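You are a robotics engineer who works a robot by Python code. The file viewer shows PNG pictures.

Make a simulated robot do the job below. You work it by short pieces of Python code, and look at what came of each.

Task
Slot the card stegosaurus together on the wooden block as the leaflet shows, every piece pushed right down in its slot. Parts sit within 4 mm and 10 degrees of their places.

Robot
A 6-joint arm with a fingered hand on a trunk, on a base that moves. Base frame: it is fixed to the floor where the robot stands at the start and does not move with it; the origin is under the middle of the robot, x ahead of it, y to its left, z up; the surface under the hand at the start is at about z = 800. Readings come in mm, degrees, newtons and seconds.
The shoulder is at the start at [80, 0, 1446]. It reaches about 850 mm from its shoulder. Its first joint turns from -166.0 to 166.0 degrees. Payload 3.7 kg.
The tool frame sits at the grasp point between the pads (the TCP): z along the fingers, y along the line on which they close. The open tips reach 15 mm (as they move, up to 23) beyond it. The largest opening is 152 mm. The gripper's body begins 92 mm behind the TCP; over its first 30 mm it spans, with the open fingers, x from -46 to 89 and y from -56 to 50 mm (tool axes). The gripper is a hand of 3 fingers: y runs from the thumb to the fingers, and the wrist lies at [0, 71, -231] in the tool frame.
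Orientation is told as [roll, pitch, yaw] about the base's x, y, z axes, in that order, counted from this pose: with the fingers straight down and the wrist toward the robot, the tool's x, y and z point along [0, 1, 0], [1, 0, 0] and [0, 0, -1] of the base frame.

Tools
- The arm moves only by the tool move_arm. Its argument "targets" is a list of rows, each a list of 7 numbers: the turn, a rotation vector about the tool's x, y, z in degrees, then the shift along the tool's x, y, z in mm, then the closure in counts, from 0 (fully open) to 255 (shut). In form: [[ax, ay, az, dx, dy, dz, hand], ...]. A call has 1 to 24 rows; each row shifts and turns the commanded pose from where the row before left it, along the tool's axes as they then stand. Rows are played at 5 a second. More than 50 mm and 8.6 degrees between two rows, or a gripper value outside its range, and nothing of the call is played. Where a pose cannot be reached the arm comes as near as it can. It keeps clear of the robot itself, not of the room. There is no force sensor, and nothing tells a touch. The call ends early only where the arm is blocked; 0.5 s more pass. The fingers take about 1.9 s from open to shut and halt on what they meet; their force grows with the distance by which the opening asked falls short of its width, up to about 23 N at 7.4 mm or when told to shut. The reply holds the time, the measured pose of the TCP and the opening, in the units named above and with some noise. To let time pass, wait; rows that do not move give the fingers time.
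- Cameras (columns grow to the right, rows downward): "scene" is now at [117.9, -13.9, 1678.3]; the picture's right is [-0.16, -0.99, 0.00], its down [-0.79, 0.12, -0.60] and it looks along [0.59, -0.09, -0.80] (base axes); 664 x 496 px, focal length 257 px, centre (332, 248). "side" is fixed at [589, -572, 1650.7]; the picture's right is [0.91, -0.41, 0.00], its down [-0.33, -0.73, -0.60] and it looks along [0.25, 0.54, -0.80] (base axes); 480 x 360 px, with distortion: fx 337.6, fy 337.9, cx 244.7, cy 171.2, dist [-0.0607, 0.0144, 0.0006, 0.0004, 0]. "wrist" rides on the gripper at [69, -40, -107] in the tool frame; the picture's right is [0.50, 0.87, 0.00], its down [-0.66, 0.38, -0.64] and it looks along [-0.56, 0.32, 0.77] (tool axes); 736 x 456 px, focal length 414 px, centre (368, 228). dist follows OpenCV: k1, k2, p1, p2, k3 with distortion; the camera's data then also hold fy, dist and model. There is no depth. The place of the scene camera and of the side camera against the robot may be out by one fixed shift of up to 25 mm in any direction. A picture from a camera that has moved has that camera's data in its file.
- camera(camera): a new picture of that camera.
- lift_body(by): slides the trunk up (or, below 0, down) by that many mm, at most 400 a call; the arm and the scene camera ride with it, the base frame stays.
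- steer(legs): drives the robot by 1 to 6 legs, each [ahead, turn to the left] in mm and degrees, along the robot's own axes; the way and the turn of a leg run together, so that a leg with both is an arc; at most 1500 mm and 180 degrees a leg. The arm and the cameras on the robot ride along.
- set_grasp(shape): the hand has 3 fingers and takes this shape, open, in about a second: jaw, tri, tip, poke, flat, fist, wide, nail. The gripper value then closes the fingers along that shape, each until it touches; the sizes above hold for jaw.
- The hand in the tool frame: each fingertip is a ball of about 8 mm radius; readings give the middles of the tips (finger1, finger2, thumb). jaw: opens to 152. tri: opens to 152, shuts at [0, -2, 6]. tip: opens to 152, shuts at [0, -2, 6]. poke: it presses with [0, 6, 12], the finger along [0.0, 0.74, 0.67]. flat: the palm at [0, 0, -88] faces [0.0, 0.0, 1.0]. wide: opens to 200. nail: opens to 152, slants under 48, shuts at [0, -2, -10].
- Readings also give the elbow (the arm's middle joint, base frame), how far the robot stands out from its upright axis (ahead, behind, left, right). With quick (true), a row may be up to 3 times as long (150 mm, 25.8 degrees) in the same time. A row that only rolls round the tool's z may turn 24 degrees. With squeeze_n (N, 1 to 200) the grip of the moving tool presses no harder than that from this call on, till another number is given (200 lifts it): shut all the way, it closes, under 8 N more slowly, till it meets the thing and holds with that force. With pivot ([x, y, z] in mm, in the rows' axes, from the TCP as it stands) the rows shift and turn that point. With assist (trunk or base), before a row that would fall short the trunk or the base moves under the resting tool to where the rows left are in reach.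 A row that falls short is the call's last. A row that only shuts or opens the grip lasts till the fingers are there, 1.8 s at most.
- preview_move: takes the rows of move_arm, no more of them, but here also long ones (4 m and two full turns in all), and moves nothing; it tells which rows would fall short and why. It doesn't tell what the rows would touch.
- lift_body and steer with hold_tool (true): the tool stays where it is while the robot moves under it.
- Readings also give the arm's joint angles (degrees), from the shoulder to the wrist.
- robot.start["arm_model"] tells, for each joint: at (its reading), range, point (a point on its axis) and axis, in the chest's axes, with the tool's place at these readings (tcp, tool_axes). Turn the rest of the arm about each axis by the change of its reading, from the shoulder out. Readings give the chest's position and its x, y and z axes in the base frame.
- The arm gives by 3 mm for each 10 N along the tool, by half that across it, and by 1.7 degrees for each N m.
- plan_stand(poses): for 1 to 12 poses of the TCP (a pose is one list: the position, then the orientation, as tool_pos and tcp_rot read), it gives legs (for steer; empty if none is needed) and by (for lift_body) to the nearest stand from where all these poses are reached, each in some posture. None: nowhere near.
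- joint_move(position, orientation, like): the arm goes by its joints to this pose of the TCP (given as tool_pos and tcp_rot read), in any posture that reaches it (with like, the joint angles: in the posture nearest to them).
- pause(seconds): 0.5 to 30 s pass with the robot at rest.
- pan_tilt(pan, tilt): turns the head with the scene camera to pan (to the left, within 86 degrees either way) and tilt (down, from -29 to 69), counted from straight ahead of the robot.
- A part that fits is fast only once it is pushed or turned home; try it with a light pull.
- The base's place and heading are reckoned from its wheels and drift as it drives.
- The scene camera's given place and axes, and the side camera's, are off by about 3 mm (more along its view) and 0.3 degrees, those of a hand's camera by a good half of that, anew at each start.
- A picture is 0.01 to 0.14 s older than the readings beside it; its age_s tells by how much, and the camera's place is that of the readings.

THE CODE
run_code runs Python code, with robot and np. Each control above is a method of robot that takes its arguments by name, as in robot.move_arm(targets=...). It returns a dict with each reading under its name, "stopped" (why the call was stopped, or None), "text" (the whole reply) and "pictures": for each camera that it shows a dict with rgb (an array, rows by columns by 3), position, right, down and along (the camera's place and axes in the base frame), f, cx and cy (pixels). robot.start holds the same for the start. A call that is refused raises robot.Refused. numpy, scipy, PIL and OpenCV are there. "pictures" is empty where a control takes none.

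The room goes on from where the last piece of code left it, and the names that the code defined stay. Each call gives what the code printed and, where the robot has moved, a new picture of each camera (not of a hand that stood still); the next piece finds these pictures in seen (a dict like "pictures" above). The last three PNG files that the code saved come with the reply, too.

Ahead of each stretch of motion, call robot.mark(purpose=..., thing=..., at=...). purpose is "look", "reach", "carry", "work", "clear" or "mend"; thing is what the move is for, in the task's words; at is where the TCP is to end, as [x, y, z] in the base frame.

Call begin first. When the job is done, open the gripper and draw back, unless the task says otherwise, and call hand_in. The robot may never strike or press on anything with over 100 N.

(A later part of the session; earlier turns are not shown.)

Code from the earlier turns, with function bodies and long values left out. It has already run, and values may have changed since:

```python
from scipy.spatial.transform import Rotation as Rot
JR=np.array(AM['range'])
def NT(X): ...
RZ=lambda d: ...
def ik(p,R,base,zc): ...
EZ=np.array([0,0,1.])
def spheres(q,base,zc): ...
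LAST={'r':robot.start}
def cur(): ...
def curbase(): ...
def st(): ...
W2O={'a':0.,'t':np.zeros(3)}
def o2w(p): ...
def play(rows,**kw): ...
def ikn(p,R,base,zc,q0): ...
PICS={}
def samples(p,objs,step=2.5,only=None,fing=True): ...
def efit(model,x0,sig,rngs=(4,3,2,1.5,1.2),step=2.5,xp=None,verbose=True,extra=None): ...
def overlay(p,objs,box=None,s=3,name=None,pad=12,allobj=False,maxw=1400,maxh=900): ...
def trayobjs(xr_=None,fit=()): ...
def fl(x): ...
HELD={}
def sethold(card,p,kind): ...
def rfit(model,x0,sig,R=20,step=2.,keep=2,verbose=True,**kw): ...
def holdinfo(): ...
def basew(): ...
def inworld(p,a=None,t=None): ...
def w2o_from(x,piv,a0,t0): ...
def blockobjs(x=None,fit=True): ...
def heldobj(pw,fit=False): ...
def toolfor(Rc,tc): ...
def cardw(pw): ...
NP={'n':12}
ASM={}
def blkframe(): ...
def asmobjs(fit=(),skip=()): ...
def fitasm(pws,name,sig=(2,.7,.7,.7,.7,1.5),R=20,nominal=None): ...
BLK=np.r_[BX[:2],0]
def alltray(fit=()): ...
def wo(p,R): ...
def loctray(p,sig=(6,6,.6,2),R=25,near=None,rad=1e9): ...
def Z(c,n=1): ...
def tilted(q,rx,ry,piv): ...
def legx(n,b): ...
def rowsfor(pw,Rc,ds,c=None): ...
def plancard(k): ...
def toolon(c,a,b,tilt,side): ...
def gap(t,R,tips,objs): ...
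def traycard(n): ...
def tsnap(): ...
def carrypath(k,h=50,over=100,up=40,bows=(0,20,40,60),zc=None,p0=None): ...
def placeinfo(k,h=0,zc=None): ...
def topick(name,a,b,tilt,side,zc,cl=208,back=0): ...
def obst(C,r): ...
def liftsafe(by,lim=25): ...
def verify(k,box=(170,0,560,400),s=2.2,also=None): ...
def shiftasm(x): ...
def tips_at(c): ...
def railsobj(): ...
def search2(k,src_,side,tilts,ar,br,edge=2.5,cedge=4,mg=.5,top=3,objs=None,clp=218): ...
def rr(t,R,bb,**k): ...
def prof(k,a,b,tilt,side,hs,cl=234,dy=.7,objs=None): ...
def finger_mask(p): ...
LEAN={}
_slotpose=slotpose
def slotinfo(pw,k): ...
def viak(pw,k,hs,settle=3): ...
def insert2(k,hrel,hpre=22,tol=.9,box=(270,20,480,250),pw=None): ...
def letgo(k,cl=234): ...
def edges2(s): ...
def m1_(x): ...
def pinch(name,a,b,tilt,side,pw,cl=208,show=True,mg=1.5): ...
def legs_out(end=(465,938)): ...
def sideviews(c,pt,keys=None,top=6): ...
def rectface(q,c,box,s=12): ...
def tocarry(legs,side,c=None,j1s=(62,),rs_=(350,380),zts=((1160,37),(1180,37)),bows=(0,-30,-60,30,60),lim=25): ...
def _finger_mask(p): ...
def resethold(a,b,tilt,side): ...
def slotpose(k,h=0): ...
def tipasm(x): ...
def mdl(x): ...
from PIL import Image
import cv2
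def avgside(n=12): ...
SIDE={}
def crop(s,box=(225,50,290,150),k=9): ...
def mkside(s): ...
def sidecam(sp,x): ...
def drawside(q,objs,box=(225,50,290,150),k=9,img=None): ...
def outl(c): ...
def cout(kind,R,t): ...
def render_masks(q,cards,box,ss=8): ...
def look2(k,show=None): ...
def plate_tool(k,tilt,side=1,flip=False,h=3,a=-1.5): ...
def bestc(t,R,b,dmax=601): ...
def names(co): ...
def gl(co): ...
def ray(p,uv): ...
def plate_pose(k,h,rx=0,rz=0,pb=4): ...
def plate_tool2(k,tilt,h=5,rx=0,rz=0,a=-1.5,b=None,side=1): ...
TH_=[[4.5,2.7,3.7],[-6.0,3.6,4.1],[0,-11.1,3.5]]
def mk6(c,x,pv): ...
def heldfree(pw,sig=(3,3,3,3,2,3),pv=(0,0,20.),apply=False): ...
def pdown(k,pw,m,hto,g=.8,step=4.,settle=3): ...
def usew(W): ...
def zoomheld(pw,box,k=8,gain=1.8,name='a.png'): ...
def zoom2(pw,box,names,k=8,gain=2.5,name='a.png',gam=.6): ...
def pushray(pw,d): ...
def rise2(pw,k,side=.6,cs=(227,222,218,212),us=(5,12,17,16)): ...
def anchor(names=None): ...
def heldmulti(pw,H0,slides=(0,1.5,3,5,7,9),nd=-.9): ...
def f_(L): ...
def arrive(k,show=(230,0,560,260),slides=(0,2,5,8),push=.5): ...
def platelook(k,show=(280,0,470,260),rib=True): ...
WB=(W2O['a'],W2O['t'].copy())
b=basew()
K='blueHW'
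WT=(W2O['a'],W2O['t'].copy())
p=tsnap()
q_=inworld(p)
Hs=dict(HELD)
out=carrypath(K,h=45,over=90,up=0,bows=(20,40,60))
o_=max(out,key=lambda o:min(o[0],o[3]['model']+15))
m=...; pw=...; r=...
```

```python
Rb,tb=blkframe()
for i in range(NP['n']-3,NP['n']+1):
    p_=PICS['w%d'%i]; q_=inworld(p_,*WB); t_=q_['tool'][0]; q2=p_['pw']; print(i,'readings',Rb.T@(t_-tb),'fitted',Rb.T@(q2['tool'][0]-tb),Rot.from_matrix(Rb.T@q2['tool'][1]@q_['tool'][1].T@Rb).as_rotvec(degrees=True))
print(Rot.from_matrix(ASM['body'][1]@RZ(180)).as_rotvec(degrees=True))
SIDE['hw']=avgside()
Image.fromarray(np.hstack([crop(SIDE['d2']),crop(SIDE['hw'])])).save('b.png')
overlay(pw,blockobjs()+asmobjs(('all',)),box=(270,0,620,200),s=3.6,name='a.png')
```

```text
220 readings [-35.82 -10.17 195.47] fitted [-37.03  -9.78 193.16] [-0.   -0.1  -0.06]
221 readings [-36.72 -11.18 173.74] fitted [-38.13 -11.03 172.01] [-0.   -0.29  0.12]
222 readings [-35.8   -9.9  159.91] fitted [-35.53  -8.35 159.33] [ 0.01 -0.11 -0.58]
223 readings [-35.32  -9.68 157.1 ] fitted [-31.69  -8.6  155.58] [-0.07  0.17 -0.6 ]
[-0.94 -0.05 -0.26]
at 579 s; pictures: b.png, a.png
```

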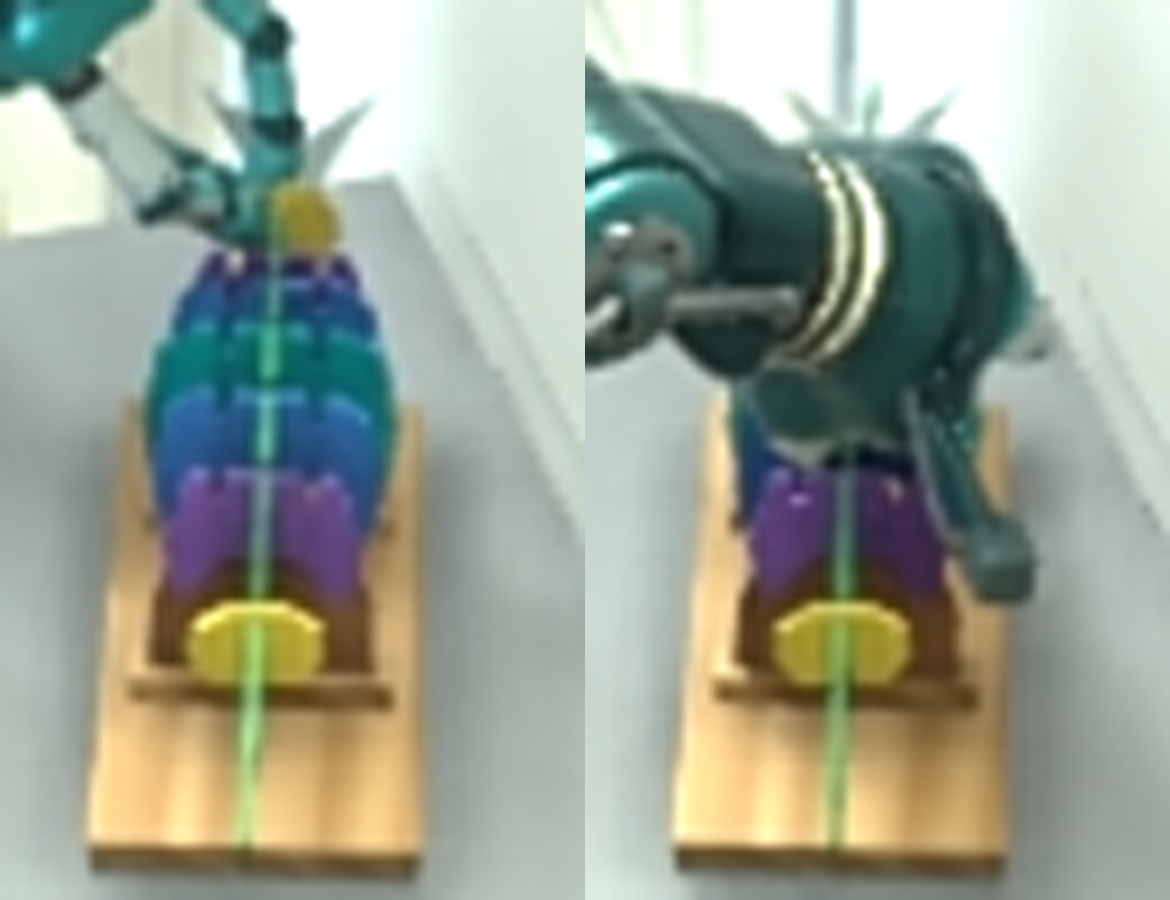

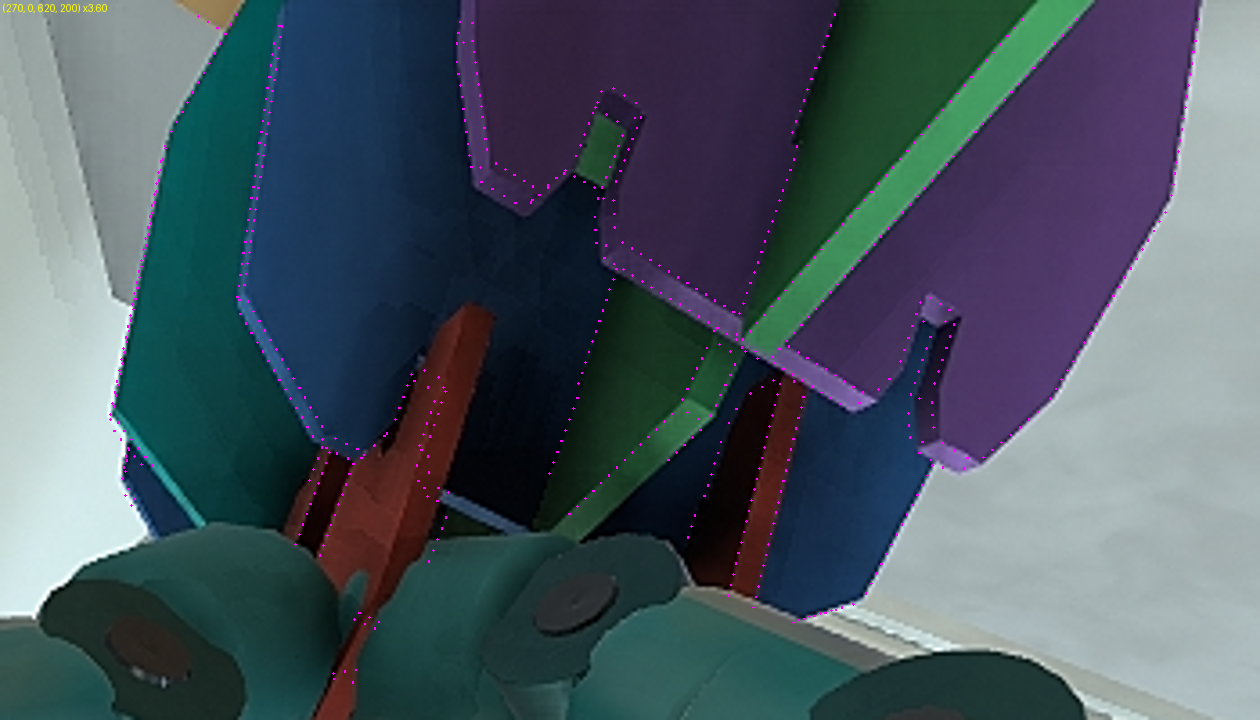

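```python
def reshift(dx,dy=0):
    """take a spurious shift out of the model, keeping its place relative to the robot"""
    ASM.update(shiftasm([dx,dy,0])); Rb,tb=blkframe(); W2O['t']=W2O['t']-RZ(W2O['a'])@Rb@[dx,dy,0]
Rc,tc=_slotpose(K)
play(rowsfor(pw,Rc,[(-.2,0,-1.3)],c=253)+Z(253,2))
reshift(-3.2)
def refitall(p,skip=(),sig=(1.5,1.5,.3,1),free=(.5,.2)):
    a0,t0=W2O['a'],W2O['t'].copy(); pv=BLK+EZ*860; A0=dict(ASM); bo=blockobjs()
    def tf(x): a,t=w2o_from(x,BLK,a0,t0); return a,t+EZ*x[3]
    def mk(x): return tilted(inworld(p,*tf(x)),x[4],x[5],pv)
    q=inworld(p); sm=samples(q,bo+asmobjs(),step=2.5); nb=0 if sm is None else len(sm['uv'])
    if nb<60:
        for o in bo: o.fit=False
        free=(.01,.01)
    def m(x):
        ASM.update(A0); ASM.update(shiftasm(x[6:9])); q=mk(x); o=bo+asmobjs(('all',),skip=skip)+([heldobj(q)] if HELD.get('kind') else []); ASM.update(A0); return [(q,o)]
    x,sd=rfit(m,np.zeros(9),list(sig)+[.15,.15,free[0],free[1],1.],R=12,step=2.5,verbose=False); W2O['a'],W2O['t']=tf(x); p['w2o']=(W2O['a'],W2O['t'].copy())
    ASM.update(shiftasm(x[6:9])); print('refit',nb,efit.info,x,'body at',ASM['body'][2]); p['pw']=mk(x); return p['pw']
pw,m,r=platelook(K,show=None); g_={a:v for a,v in gap(*pw['tool'],tips_at(233),asmobjs()).items() if v<10}; print(g_)
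assert m[2]<8 and min(g_.values())>.3
letgo(K,cl=233)
pw=verify(K,box=(250,0,500,280),s=3.2)
t0,R0=pw['tool']
for u in (0,5,10,20,30): print(u,{a:v for a,v in gap(t0+Rc@[0,0,u],R0,LAST['r']['fingertips'],asmobjs()).items() if v<8})
```

```text
refit 5 [(741, 0.3, 0.86)] [ 0.43  1.81  0.15 -0.37 -0.12  0.07  0.    0.   -0.21] body at [-0.72  0.61 53.47]
hold [(377, 0.11, 0.96)] [-0.43  0.39 -0.42  0.02  0.    0.15]
coarse [0.86] fit [(205, 0.19, 0.97)]
blueH change [-0.05  0.36  1.38 -0.26 -0.04 -0.14] sd [0.19 0.11 0.21 0.09 0.1  0.1 ] -> at [-30.17  -0.03  68.26] rot [ 0.23 -2.65  1.72] off [-0.32 -0.23  0.26]
blueHW at slot (along,across,height) [-0.91  0.01  7.17] rot [ 1.46  0.03 -4.01]
{'body': 1.4, 'blueH': 5.7, 'tealW': 8.7, 'blueHF': 7.2}
open [[7.5, 4.6, 4.3], [-9.6, 5.5, 5.3], [0.2, -13.2, 5.1]]
block fit [(770, 0.41, 0.83)] shift [-0.19 -0.95  0.21 -0.29 -0.09 -0.71]
refit 5 [(805, 0.42, 0.87)] [ 0.1   0.65 -0.01  0.53 -0.25  0.1   0.    0.    1.24] body at [-0.72  0.96 53.49]
coarse [0.68, 0.66] fit [(189, 0.13, 0.98)]
blueHW change [-1.67 -0.31 -3.24 -0.44  0.22  7.55] sd [0.17 0.78 0.13 0.41 0.08 0.15] -> at [-30.36 -14.62 115.98] rot [-3.06 -0.63 -1.52] off [-0.51  1.18  8.18]
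0 {'body': 5.0, 'blueHF': 7.2, 'blueHW': -1.3}
5 {'blueHW': -1.3}
10 {'blueHW': -1.4}
20 {'blueHW': -0.6}
30 {'blueHW': 3.4}
at 582 s; pictures: scene, wrist, side, a.png
```

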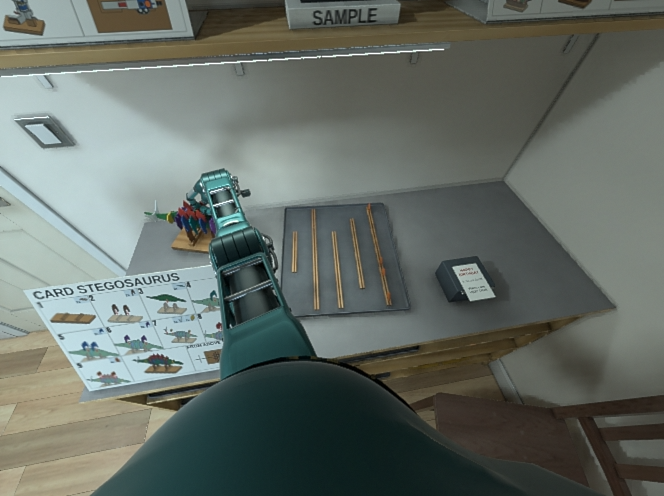

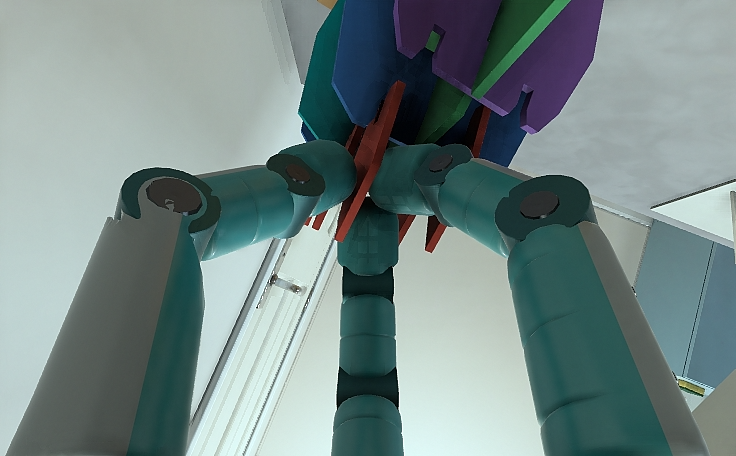

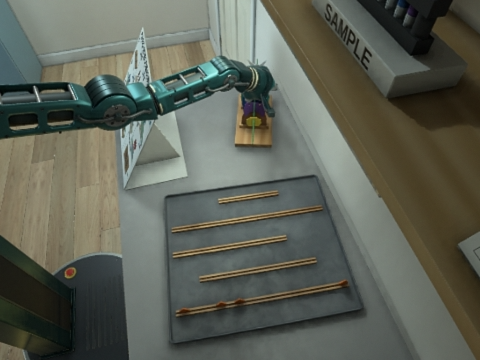

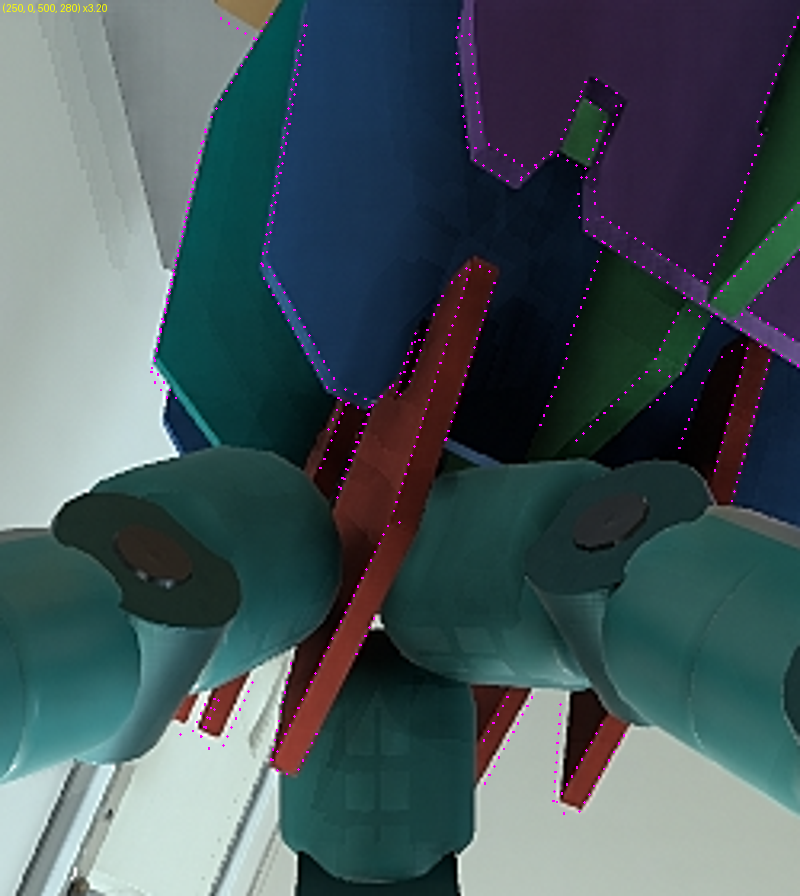

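```python
print({a:v for a,v in gap(*pw['tool'],tips_at(230),asmobjs(skip=(K,))).items() if v<10})
play(Z(230)+Z(230,2)); print(LAST['r']['fingertips'])
Rc,tc=_slotpose(K); Rb,tb=blkframe(); ASM[K]=('red',Rb.T@Rc,Rb.T@(tc-tb))
pw=verify(K,box=(250,0,500,280),s=3.2)
t0,R0=pw['tool']
for u in (0,5,10,20,30): print(u,{a:v for a,v in gap(t0+Rc@[0,0,u],R0,LAST['r']['fingertips'],asmobjs()).items() if v<8})
```

```text
{'body': 0.4, 'blueH': 5.2, 'tealW': 9.6, 'blueHF': 4.9}
[[13.5, 6.6, 6.1], [-12.8, 6.9, 6.1], [-0.1, -15.5, 5.1]]
block fit [(763, 0.39, 0.81)] shift [-0.22  0.01 -0.22 -0.8  -0.13 -0.42]
refit 5 [(773, 0.34, 0.83)] [ 0.    0.16 -0.08 -0.32  0.21 -0.13  0.    0.    0.83] body at [-0.72  1.19 53.5 ]
coarse [0.81, 0.79] fit [(173, 0.14, 0.97)]
blueHW change [-3.43 -0.56 -0.97 -0.24 -1.16 -1.42] sd [0.24 1.22 0.17 0.46 0.08 0.37] -> at [-30.08 -16.76 106.8 ] rot [-4.   -0.88  0.74] off [-0.23 -0.96 -1.  ]
0 {'body': 1.3, 'blueH': 6.3, 'blueHF': 5.5, 'blueHW': 1.0}
5 {'body': 6.0, 'blueHF': 6.4, 'blueHW': 1.2}
10 {'blueHF': 7.4, 'blueHW': 1.8}
20 {'blueHW': 5.2}
30 {}
at 583 s; pictures: scene, wrist, side, a.png
```

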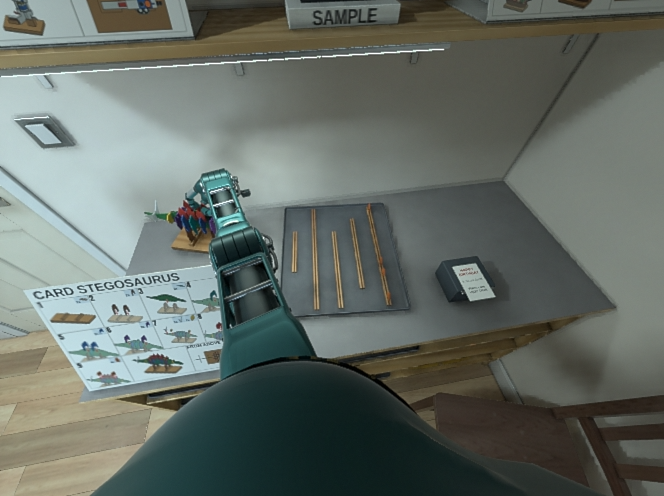

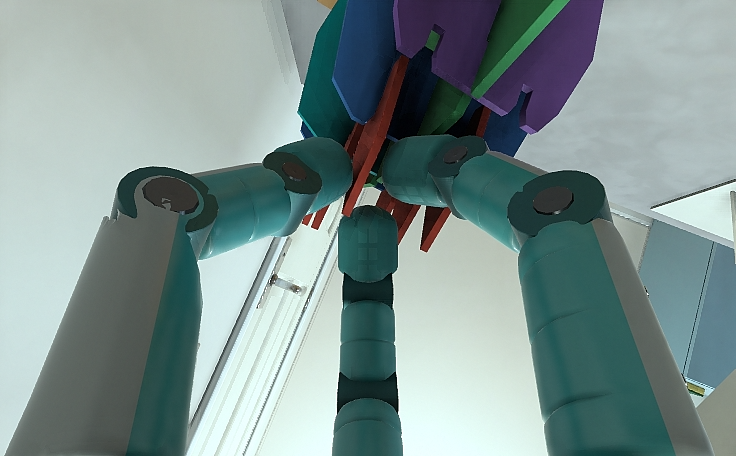

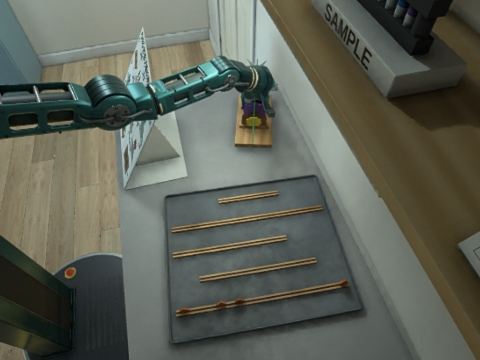

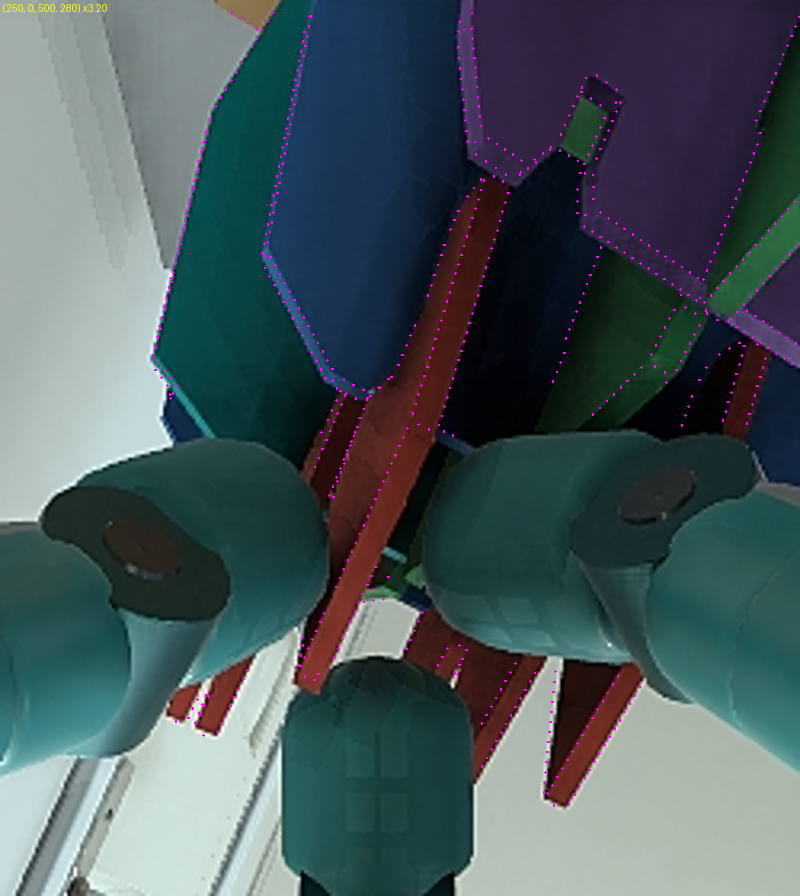

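```python
rise2(pw,K,side=0)
p=tsnap(); pw=refitall(p)
for k in ('blueH','blueHF','blueHW','purH'): fitasm([pw],k,sig=(1.5,1.5,3,.5,.3,.7),R=8)
overlay(pw,blockobjs()+asmobjs(('all',)),box=(270,0,620,220),s=3.2,name='b.png')
WB=(W2O['a'],W2O['t'].copy()); b=basew(); print('block frame',b); anchor(['blueH','blueHF','blueHW','purH'])
for k,tls,ex in (('purHF',(45,48,52),[]),('purHW',(35,40,45),[plancard('purHF')])):
  for tl in tls:
    row=[]
    for h in (5,7,9,11):
        t,R=plate_tool2(k,tl,h=h,a=-.5,b=25); g2=gap(t,R,tips_at(230),asmobjs()+ex); g1=gap(t,R,TH_,asmobjs()+ex); k2=min(g2,key=g2.get); k1=min(g1,key=g1.get); row.append(f'h{h} {g1[k1]} {k1}/{g2[k2]} {k2} ')
    print(k,tl,rr(*plate_tool2(k,tl,h=7,a=-.5,b=25),b),*row)
usew(WT)
for n,tls in (('o4',(45,48,50,52,55)),('o3',(35,40,45))):
  for tl in tls:
    t,R=toolon(traycard(n),-1.5,26.5,tl,1); oth=[o for o in trayobjs() if getattr(o,'name',None)!=n]
    for i,o in enumerate(oth): o.name=getattr(o,'name',None) or 'rail%d'%i
    print(n,tl,rr(t,R,basew()),{a:v for a,v in gap(t,R,tips_at(212),oth).items() if v<8},{a:v for a,v in gap(t,R,tips_at(222),oth).items() if v<8})
```

```text
5 {'blueHW': 1.9}
17 {}
34 {}
50 {}
refit 0 [(1093, 0.31, 0.86)] [ 0.29 -1.32 -0.61  1.43  0.15 -0.08 -0.   -0.   -0.01] body at [-0.72  1.18 53.5 ]
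coarse [0.99] fit [(123, 0.14, 0.99)]
blueH change [ 0.34  0.49 -0.2  -0.15  0.01  0.39] sd [0.42 0.14 0.2  0.22 0.28 0.35] -> at [-30.17   0.17  68.64] rot [ 0.6  -0.09  1.52] off [-0.32 -0.03  0.64]
coarse [0.97] fit [(177, 0.13, 1.0)]
blueHF change [ 1.33 -0.46  3.79 -0.72  0.31  0.23] sd [0.25 0.59 0.16 0.35 0.17 0.34] -> at [-31.45  16.25 108.18] rot [ 0.13 -0.64  3.17] off [-1.6   0.05  0.38]
coarse [0.83] fit [(123, 0.16, 0.99)]
blueHW change [ 3.94  0.67  0.53 -0.29  0.57  1.08] sd [0.19 0.85 0.16 0.45 0.12 0.45] -> at [-30.39 -16.11 107.84] rot [-0.08 -0.16  1.27] off [-0.54 -0.31  0.04]
Traceback (most recent call last):
  File "code282", line 3, in <module>
    for k in ('blueH','blueHF','blueHW','purH'): fitasm([pw],k,sig=(1.5,1.5,3,.5,.3,.7),R=8)
                                                 ~~~~~~^^^^^^^^^^^^^^^^^^^^^^^^^^^^^^^^^^^^^
  File "code65", line 19, in fitasm
    x,sd=rfit(lambda x:[(q,[asmcard(name,True,x)]+oth+([heldobj(q)] if HELD.get('kind') else [])) for q in pws],np.zeros(6),sig,R=R)
         ~~~~^^^^^^^^^^^^^^^^^^^^^^^^^^^^^^^^^^^^^^^^^^^^^^^^^^^^^^^^^^^^^^^^^^^^^^^^^^^^^^^^^^^^^^^^^^^^^^^^^^^^^^^^^^^^^^^^^^^^^^^
ValueError: need at least one array to concatenate
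at 584 s; pictures: scene, wrist, side
```

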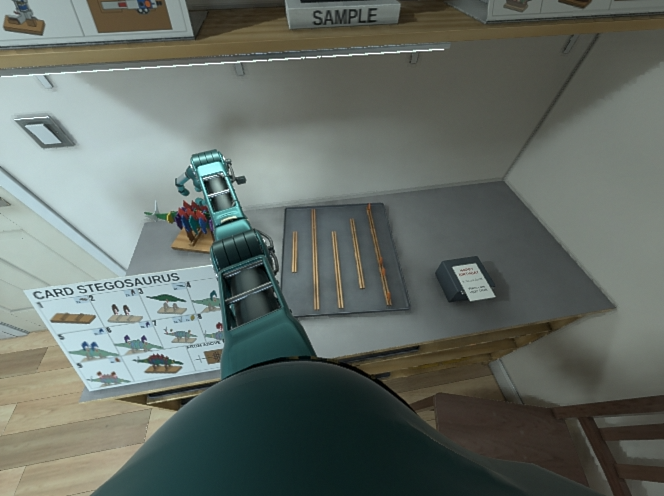

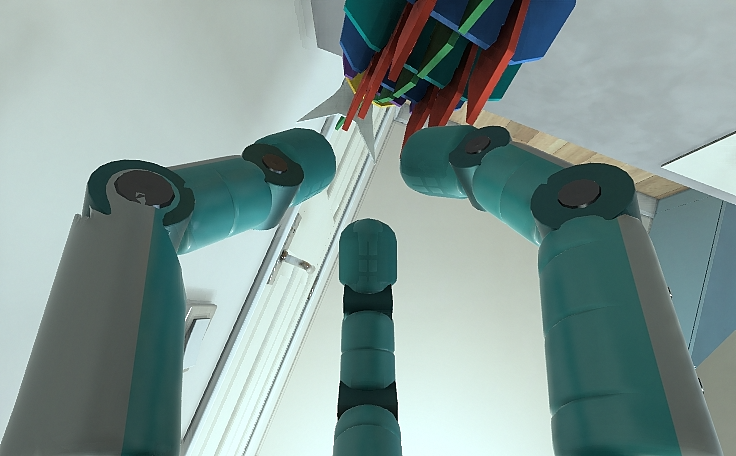

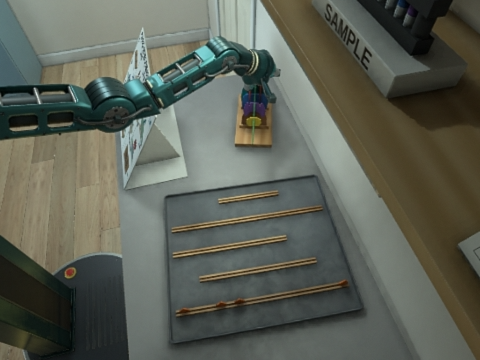

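```python
overlay(pw,blockobjs()+asmobjs(('all',)),box=(270,0,620,220),s=3.2,name='b.png')
WB=(W2O['a'],W2O['t'].copy()); b=basew(); print('block frame',b); anchor(['blueH','blueHF','blueHW','purH'])
for k,tls,ex in (('purHF',(45,48,52),[]),('purHW',(35,40,45),[plancard('purHF')])):
  for tl in tls:
    row=[]
    for h in (5,7,9,11):
        t,R=plate_tool2(k,tl,h=h,a=-.5,b=25); g2=gap(t,R,tips_at(230),asmobjs()+ex); g1=gap(t,R,TH_,asmobjs()+ex); k2=min(g2,key=g2.get); k1=min(g1,key=g1.get); row.append(f'h{h} {g1[k1]} {k1}/{g2[k2]} {k2} ')
    print(k,tl,rr(*plate_tool2(k,tl,h=7,a=-.5,b=25),b),*row)
usew(WT)
for n,tls in (('o4',(45,48,50,52,55)),('o3',(35,40,45))):
  for tl in tls:
    t,R=toolon(traycard(n),-1.5,26.5,tl,1); oth=[o for o in trayobjs() if getattr(o,'name',None)!=n]
    for i,o in enumerate(oth): o.name=getattr(o,'name',None) or 'rail%d'%i
    print(n,tl,rr(t,R,basew()),{a:v for a,v in gap(t,R,tips_at(212),oth).items() if v<8},{a:v for a,v in gap(t,R,tips_at(222),oth).items() if v<8})
```

```text
block frame [157.03  -4.07   0.26]
blueH [ 0.11 -0.32  0.47] [ 0.54 -1.    1.79]
blueHF [-0.46 -0.01 -0.22] [ 0.23 -0.05  1.65]
blueHW [-0.16 -0.34 -0.63] [ 0.02  0.44 -0.24]
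purH [ 0.45 -0.22 -0.5 ] [ 0.03  0.48 -1.06]
purHF 45 c47@1380(1320-1380 m41) h5 -1.1 purH/-3.4 body  h7 0.6 purH/-2.3 body  h9 2.5 purH/-1.0 body  h11 4.4 purH/0.4 body 
purHF 48 c44@1380(1300-1380 m41) h5 -1.4 purH/-3.3 body  h7 0.4 purH/-2.3 body  h9 2.2 purH/-1.1 body  h11 4.1 purH/0.4 body 
purHF 52 c43@1380(1110-1380 m47) h5 -1.7 purH/-3.3 body  h7 -0.0 purH/-2.3 body  h9 1.8 purH/-1.1 body  h11 3.7 purH/0.2 purH 
purHW 35 c22@1270(1270-1270 m30) h5 -0.2 purH/-5.8 body  h7 1.2 body/-4.7 body  h9 2.5 body/-3.2 body  h11 4.0 body/-1.6 body 
purHW 40 c34@1300(1280-1300 m35) h5 -0.7 purH/-6.0 body  h7 0.9 body/-5.4 body  h9 2.2 body/-4.2 body  h11 3.7 body/-2.7 body 
purHW 45 c37@1310(1260-1310 m39) h5 -1.2 body/-6.6 body  h7 0.3 body/-5.9 body  h9 1.9 body/-5.0 body  h11 3.4 body/-3.6 body 
o4 45 -- {'rail6': 0.8} {'rail6': 1.0, 'rail7': 7.9}
o4 48 c44@1080(1050-1080 m34) {'rail6': 0.4} {'rail6': 0.6, 'rail7': 7.7}
o4 50 c41@1110(1050-1110 m38) {'rail6': 0.2} {'rail6': 0.3, 'rail7': 7.5}
o4 52 c37@1120(1050-1120 m42) {'rail6': 0.0} {'rail6': 0.1, 'rail7': 7.4}
o4 55 c32@1120(1070-1140 m43) {'rail6': -0.2} {'rail6': -0.3, 'rail7': 7.2}
o3 35 c62@1440(1220-1470 m67) {'rail6': 2.3, 'o2': 7.3} {'rail6': 2.6, 'o2': 6.7}
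o3 40 c55@1420(1210-1470 m70) {'rail6': 1.4, 'o2': 7.7} {'rail6': 1.7, 'o2': 6.9}
o3 45 c48@1390(1200-1470 m72) {'rail6': 0.6, 'o2': 7.9} {'rail6': 0.9, 'rail7': 7.7, 'o2': 7.2}
at 584 s; pictures: b.png
```

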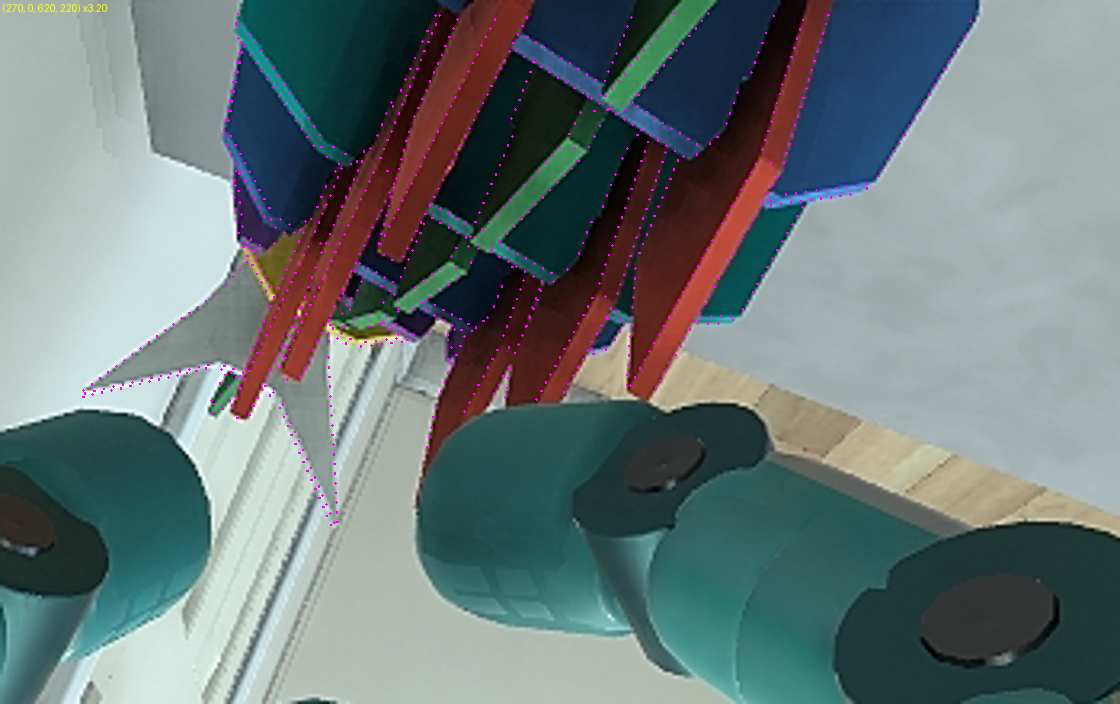

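```python
K='purHF'; PICK=('o4',-3.3,28.5,50,1)
base,zc=curbase(); g,R=toolon(traycard('o4'),*PICK[1:]); q0_=np.array(LAST['r']['joint angles'])
for zc in (1080,1095,1110):
    for dz in (0,38):
        t_,R_=wo(g+EZ*dz,R); q_=ikn(t_,R_,base,zc,q0_); print(zc,dz,round(ik(t_,R_,base,zc)[1]),q_.round(),{k:round(v) for k,v in obst(*spheres(q_,base,zc)).items()})
C,r_=spheres(ikn(*wo(g,R),base,1095,q0_),base,1095); N_=NT(o2w(C)); i=np.argsort(N_[:,2]-r_)[:8]; print(np.c_[N_[i],r_[i]].round())
oth=[o for o in trayobjs() if getattr(o,'name',None)!='o4']
for i,o in enumerate(oth): o.name=getattr(o,'name',None) or 'rail%d'%i
print({a:v for a,v in gap(g,R,tips_at(212),oth).items() if v<25})
print(JR)
```

```text
1080 0 593 [ 19.  64.   0.  38. -38. -53. -75.] {'leaf': 183, 'wall': 81, 'shelf': 341, 'handle': 931, 'table': 43}
1080 38 588 [ 19.  66.   0.  42. -35. -58. -79.] {'leaf': 185, 'wall': 81, 'shelf': 303, 'handle': 931, 'table': 70}
1095 0 596 [ 19.  64.   0.  36. -39. -51. -73.] {'leaf': 185, 'wall': 81, 'shelf': 341, 'handle': 931, 'table': 43}
1095 38 590 [ 19.  65.   0.  41. -36. -56. -78.] {'leaf': 186, 'wall': 81, 'shelf': 303, 'handle': 931, 'table': 79}
1110 0 599 [ 19.  64.   0.  33. -41. -49. -70.] {'leaf': 187, 'wall': 81, 'shelf': 341, 'handle': 931, 'table': 43}
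1110 38 592 [ 19.  64.   0.  39. -37. -55. -76.] {'leaf': 188, 'wall': 81, 'shelf': 303, 'handle': 931, 'table': 81}
[[ 956. -276.  838.   25.]
 [ 896. -244.  832.   18.]
 [ 821. -305.  855.   25.]
 [ 917. -323.  867.   18.]
 [ 869. -267.  912.   55.]
 [ 857. -266.  921.   44.]
 [ 954. -250.  901.   18.]
 [ 547. -105.  942.   58.]]
{'rail6': 1.4, 'rail7': 8.9}
[[-164.  164.]
 [ -66.  124.]
 [   0.    0.]
 [   2.  147.]
 [-164.  164.]
 [-115.   55.]
 [-172.  172.]]
at 584 s; pictures: none, as the robot has not moved
```

```python
pw=topick(*PICK,zc=1095,cl=212)
overlay(pw,alltray(('all','rails')),box=(200,0,560,260),s=3,name='a.png'); st()
```

```text
reach at pinch 596
approach {'leaf': 50, 'wall': 50, 'shelf': 84, 'handle': 492, 'table': 245, 'model': 36} bow 0 end [ 19.  63.   0.  47. -34. -60. -81.] {'leaf': 186, 'wall': 88, 'shelf': 297, 'handle': 933, 'table': 69}
coarse [0.88] fit [(263, 0.23, 0.98)]
tray shift [-0.07 -2.23  0.15  1.69] sd [0.09 0.02 0.05 0.05] base [155.5    7.05  -0.67] dz 1.2
hover err [ 0.61 -0.99 -1.73]
{'t': 591.0, 'tool_pos': [886.8, -338.4, 881.9], 'tcp_rot': [-50.3, -0.3, 77.6], 'width': 26.7, 'fingertips': [[18.1, 10.8, 6.1], [-18.2, 11.4, 5.8], [-0.2, -21.3, 6.4]], 'joint angles': [18.7, 63.7, 0.0, 46.3, -34.2, -59.1, -80.6], 'robot x, y, heading': [136.1, 34.4, -7.4], 'chest position': [130.7, 34.2, 1094.2]}
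at 591 s; pictures: scene, wrist, side, a.png
```

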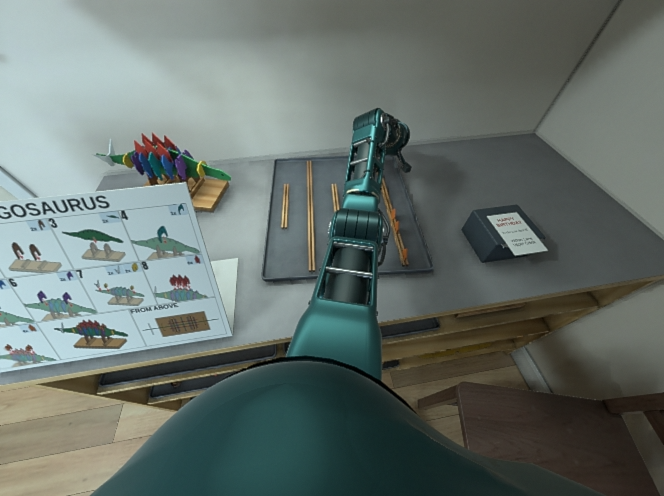

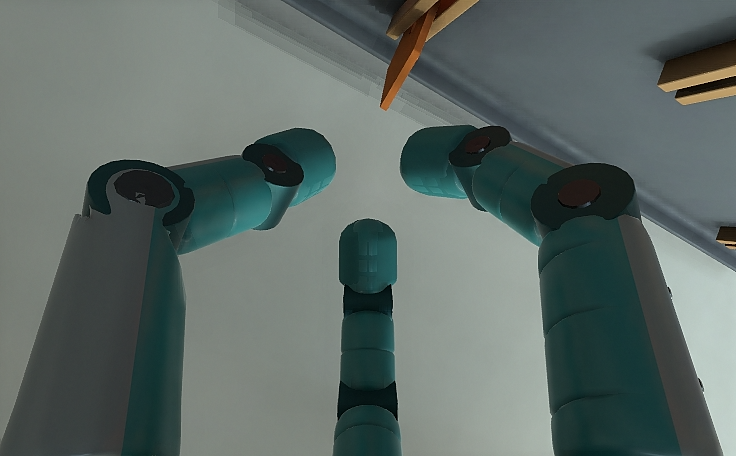

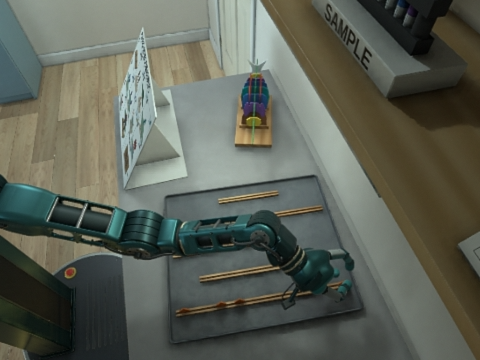

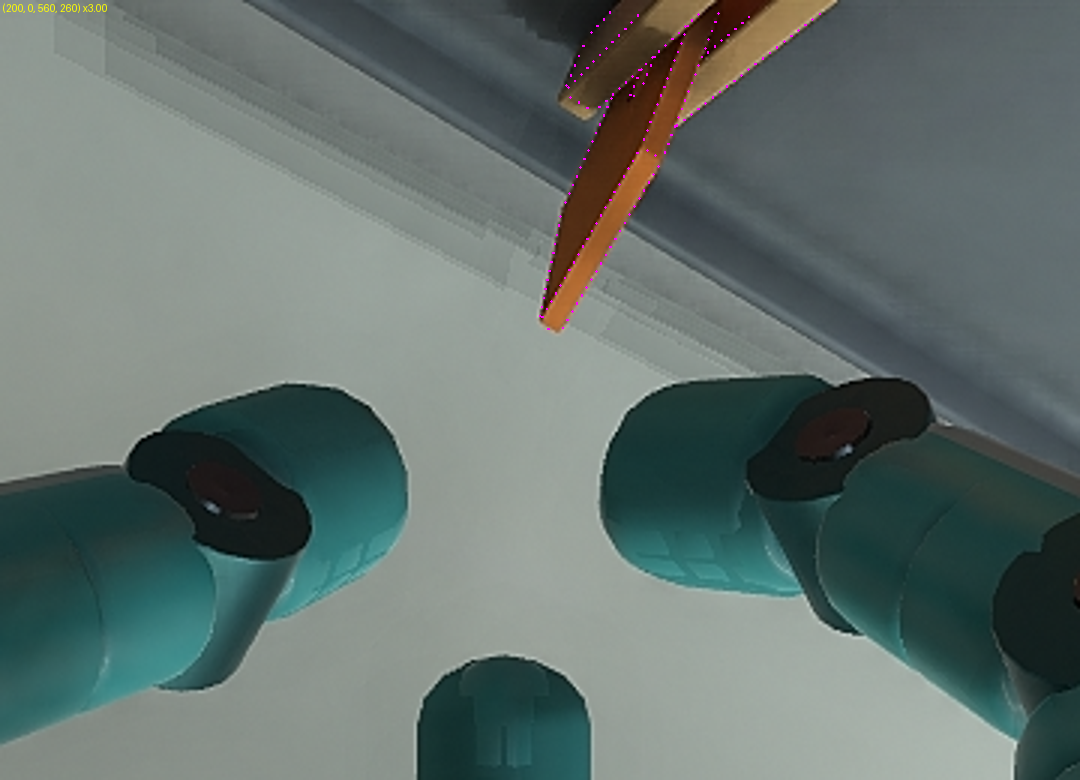

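```python
pw=pinch(*PICK,pw,cl=212,mg=1.0)
WT=(W2O['a'],W2O['t'].copy()); usew(WB); LEAN.pop(K,None)
for zc in (1340,1360,1375):
    print(zc); 
    for h in (40,9): 
        try: placeinfo(K,h,zc)
        except Exception as e: print(e)
```

```text
nearest rail6 1.4
coarse [0.79] fit [(552, 0.27, 0.86)]
tray shift [ 0.77  0.55 -0.11 -0.74] sd [0.13 0.02 0.02 0.03] base [154.36   4.75  -0.56] dz 0.5
piece [ 0.75  0.21 -0.49] [(223, 0.12, 0.99)]
err [ 0.81 -0.25  2.48] [-0.05 -0.39  0.23]
[[6.3, 2.9, 5.0], [-5.3, 2.8, 5.5], [1.0, -9.6, 6.5]]
held fit [(66, 0.15, 0.75)] q 0.75 change [-0.58 -0.14  0.19 -0.42  0.89  0.96] | pinch in card [-2.9  -0.88 27.51], normal in tool [0.006, 1.0, 0.003], tilt -49.5
[[6.3, 2.9, 5.0], [-5.3, 2.8, 5.5], [1.0, -9.6, 6.5]]
1340
h 40 reach 570 [ -14.   46.    0.   54.   12.  -43. -131.] {'leaf': 39, 'wall': 130, 'shelf': 195, 'handle': 501, 'table': 195} open {} shut {}
h 9 reach 581 [ -14.   46.    0.   48.   14.  -36. -134.] {'leaf': 31, 'wall': 131, 'shelf': 225, 'handle': 501, 'table': 164} open {'body': 2.0, 'purH': 2.7, 'blueHF': 5.8} shut {'body': 3.9, 'purH': 3.5, 'blueHF': 6.8}
1360
h 40 reach 577 [ -14.   46.    0.   50.   13.  -39. -133.] {'leaf': 46, 'wall': 130, 'shelf': 195, 'handle': 501, 'table': 195} open {} shut {}
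h 9 reach 589 [ -14.   47.    0.   42.   16.  -31. -136.] {'leaf': 37, 'wall': 131, 'shelf': 225, 'handle': 501, 'table': 164} open {'body': 2.0, 'purH': 2.7, 'blueHF': 5.8} shut {'body': 3.9, 'purH': 3.5, 'blueHF': 6.8}
1375
h 40 reach 583 [ -14.   46.    0.   46.   14.  -35. -134.] {'leaf': 52, 'wall': 130, 'shelf': 195, 'handle': 501, 'table': 195} open {} shut {}
h 9 reach 595 [ -14.   48.    0.   37.   18.  -27. -139.] {'leaf': 43, 'wall': 131, 'shelf': 225, 'handle': 501, 'table': 164} open {'body': 2.0, 'purH': 2.7, 'blueHF': 5.8} shut {'body': 3.9, 'purH': 3.5, 'blueHF': 6.8}
at 595 s; pictures: scene, wrist, side, a.png
```

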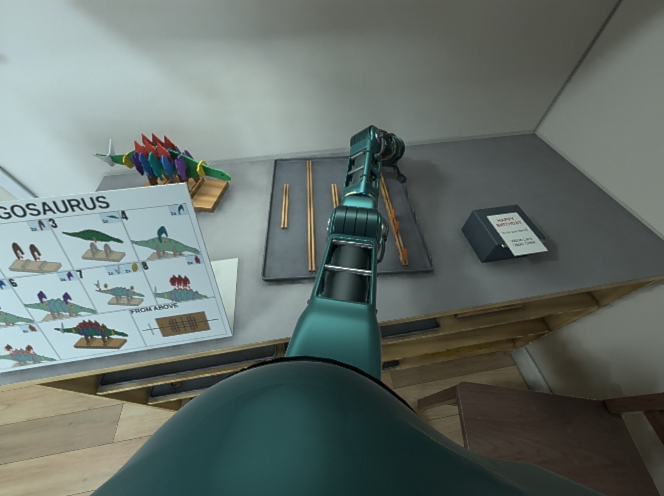

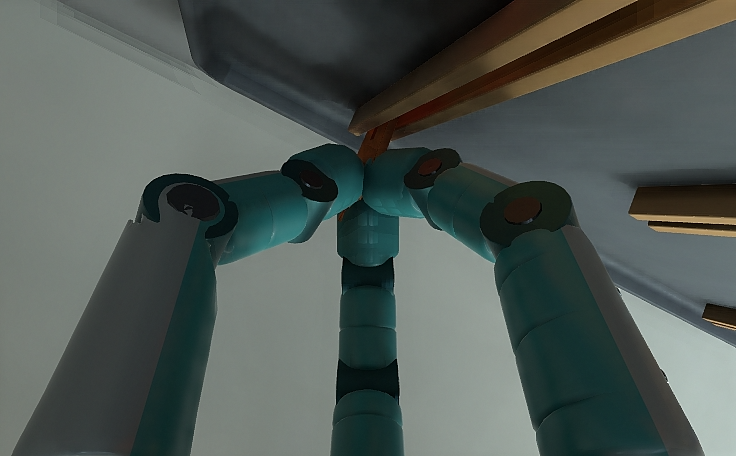

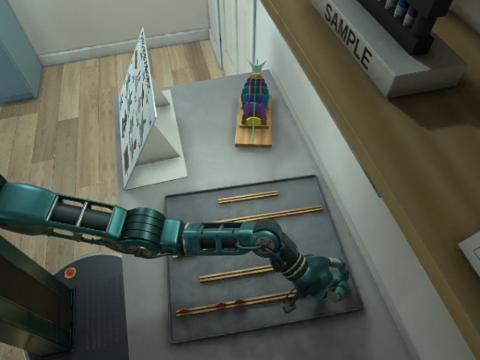

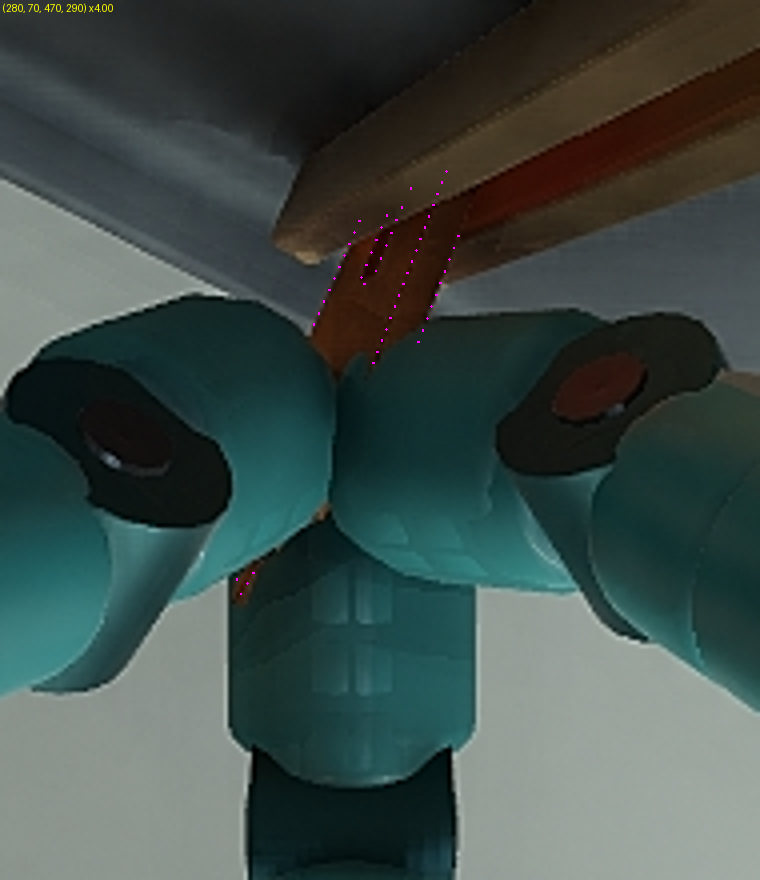

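```python
robot.mark(purpose='carry',thing='orange plate',at=fl(toolfor(*slotpose(K,9))[0]))
usew(WT); p0=LAST['wrist']
t_,R_=cur(); play([[0,0,0]+fl(R_.T@(EZ*7))+[253]]+Z(253,8))
p=tsnap(); q_=loctray(p,sig=(2,2,.3,2),R=10); Hs=dict(HELD)
def heldmulti(pw,H0,slides=(0,1.5,3,5,7,9),oth=None):
    best=None; oth=blockobjs(fit=False)+asmobjs() if oth is None else oth; pv=np.array([0,0,20.])
    for s_ in slides:
        HELD.update(H0); HELD['t']=H0['t']-H0['R'][:,2]*s_
        for i in range(3):
            c=cardw(pw); x,sd=rfit(lambda x:[(pw,[mk6(c,x,pv)]+oth)],np.zeros(6),[2,2,2,.8,.6,1.2],R=4,step=1.,verbose=False); sethold(mk6(c,x,pv),pw,HELD['kind'])
        n_,rms,fr=efit.info[0]; print(s_,efit.info,holdinfo()); sc=fr*(1-rms)
        if best is None or sc>best[0]: best=(sc,dict(HELD))
    HELD.update(best[1]); print('taken',holdinfo())
heldmulti(q_,Hs,slides=(0,2,4),oth=alltray())
a_=cv2.resize(p0['rgb'][100:240,320:420],None,fx=6,fy=6,interpolation=cv2.INTER_CUBIC); b_=cv2.resize(p['rgb'][100:240,320:420],None,fx=6,fy=6,interpolation=cv2.INTER_CUBIC)
Image.fromarray(np.clip(np.hstack([a_,b_])*2.0,0,255).astype(np.uint8)).save('b.png'); print(LAST['r']['fingertips'])
```

```text
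coarse [0.8, 0.67] fit [(410, 0.19, 0.87)]
tray shift [-0.27  0.96  0.07 -0.09] sd [0.08 0.03 0.03 0.03] base [155.1    4.74  -0.63] dz 0.4
0 [(221, 0.11, 0.94)] pinch in card [-2.29 -0.6  28.75], normal in tool [0.004, 1.0, -0.005], tilt -49.7
2 [(220, 0.11, 0.94)] pinch in card [-2.57 -0.68 28.81], normal in tool [0.004, 1.0, -0.004], tilt -49.8
4 [(199, 0.12, 0.92)] pinch in card [-2.97 -0.76 31.72], normal in tool [0.006, 1.0, -0.008], tilt -49.4
taken pinch in card [-2.29 -0.6  28.75], normal in tool [0.004, 1.0, -0.005], tilt -49.7
[[6.3, 2.9, 5.0], [-5.3, 2.8, 5.5], [1.0, -9.6, 6.5]]
at 597 s; pictures: scene, wrist, side, b.png
```

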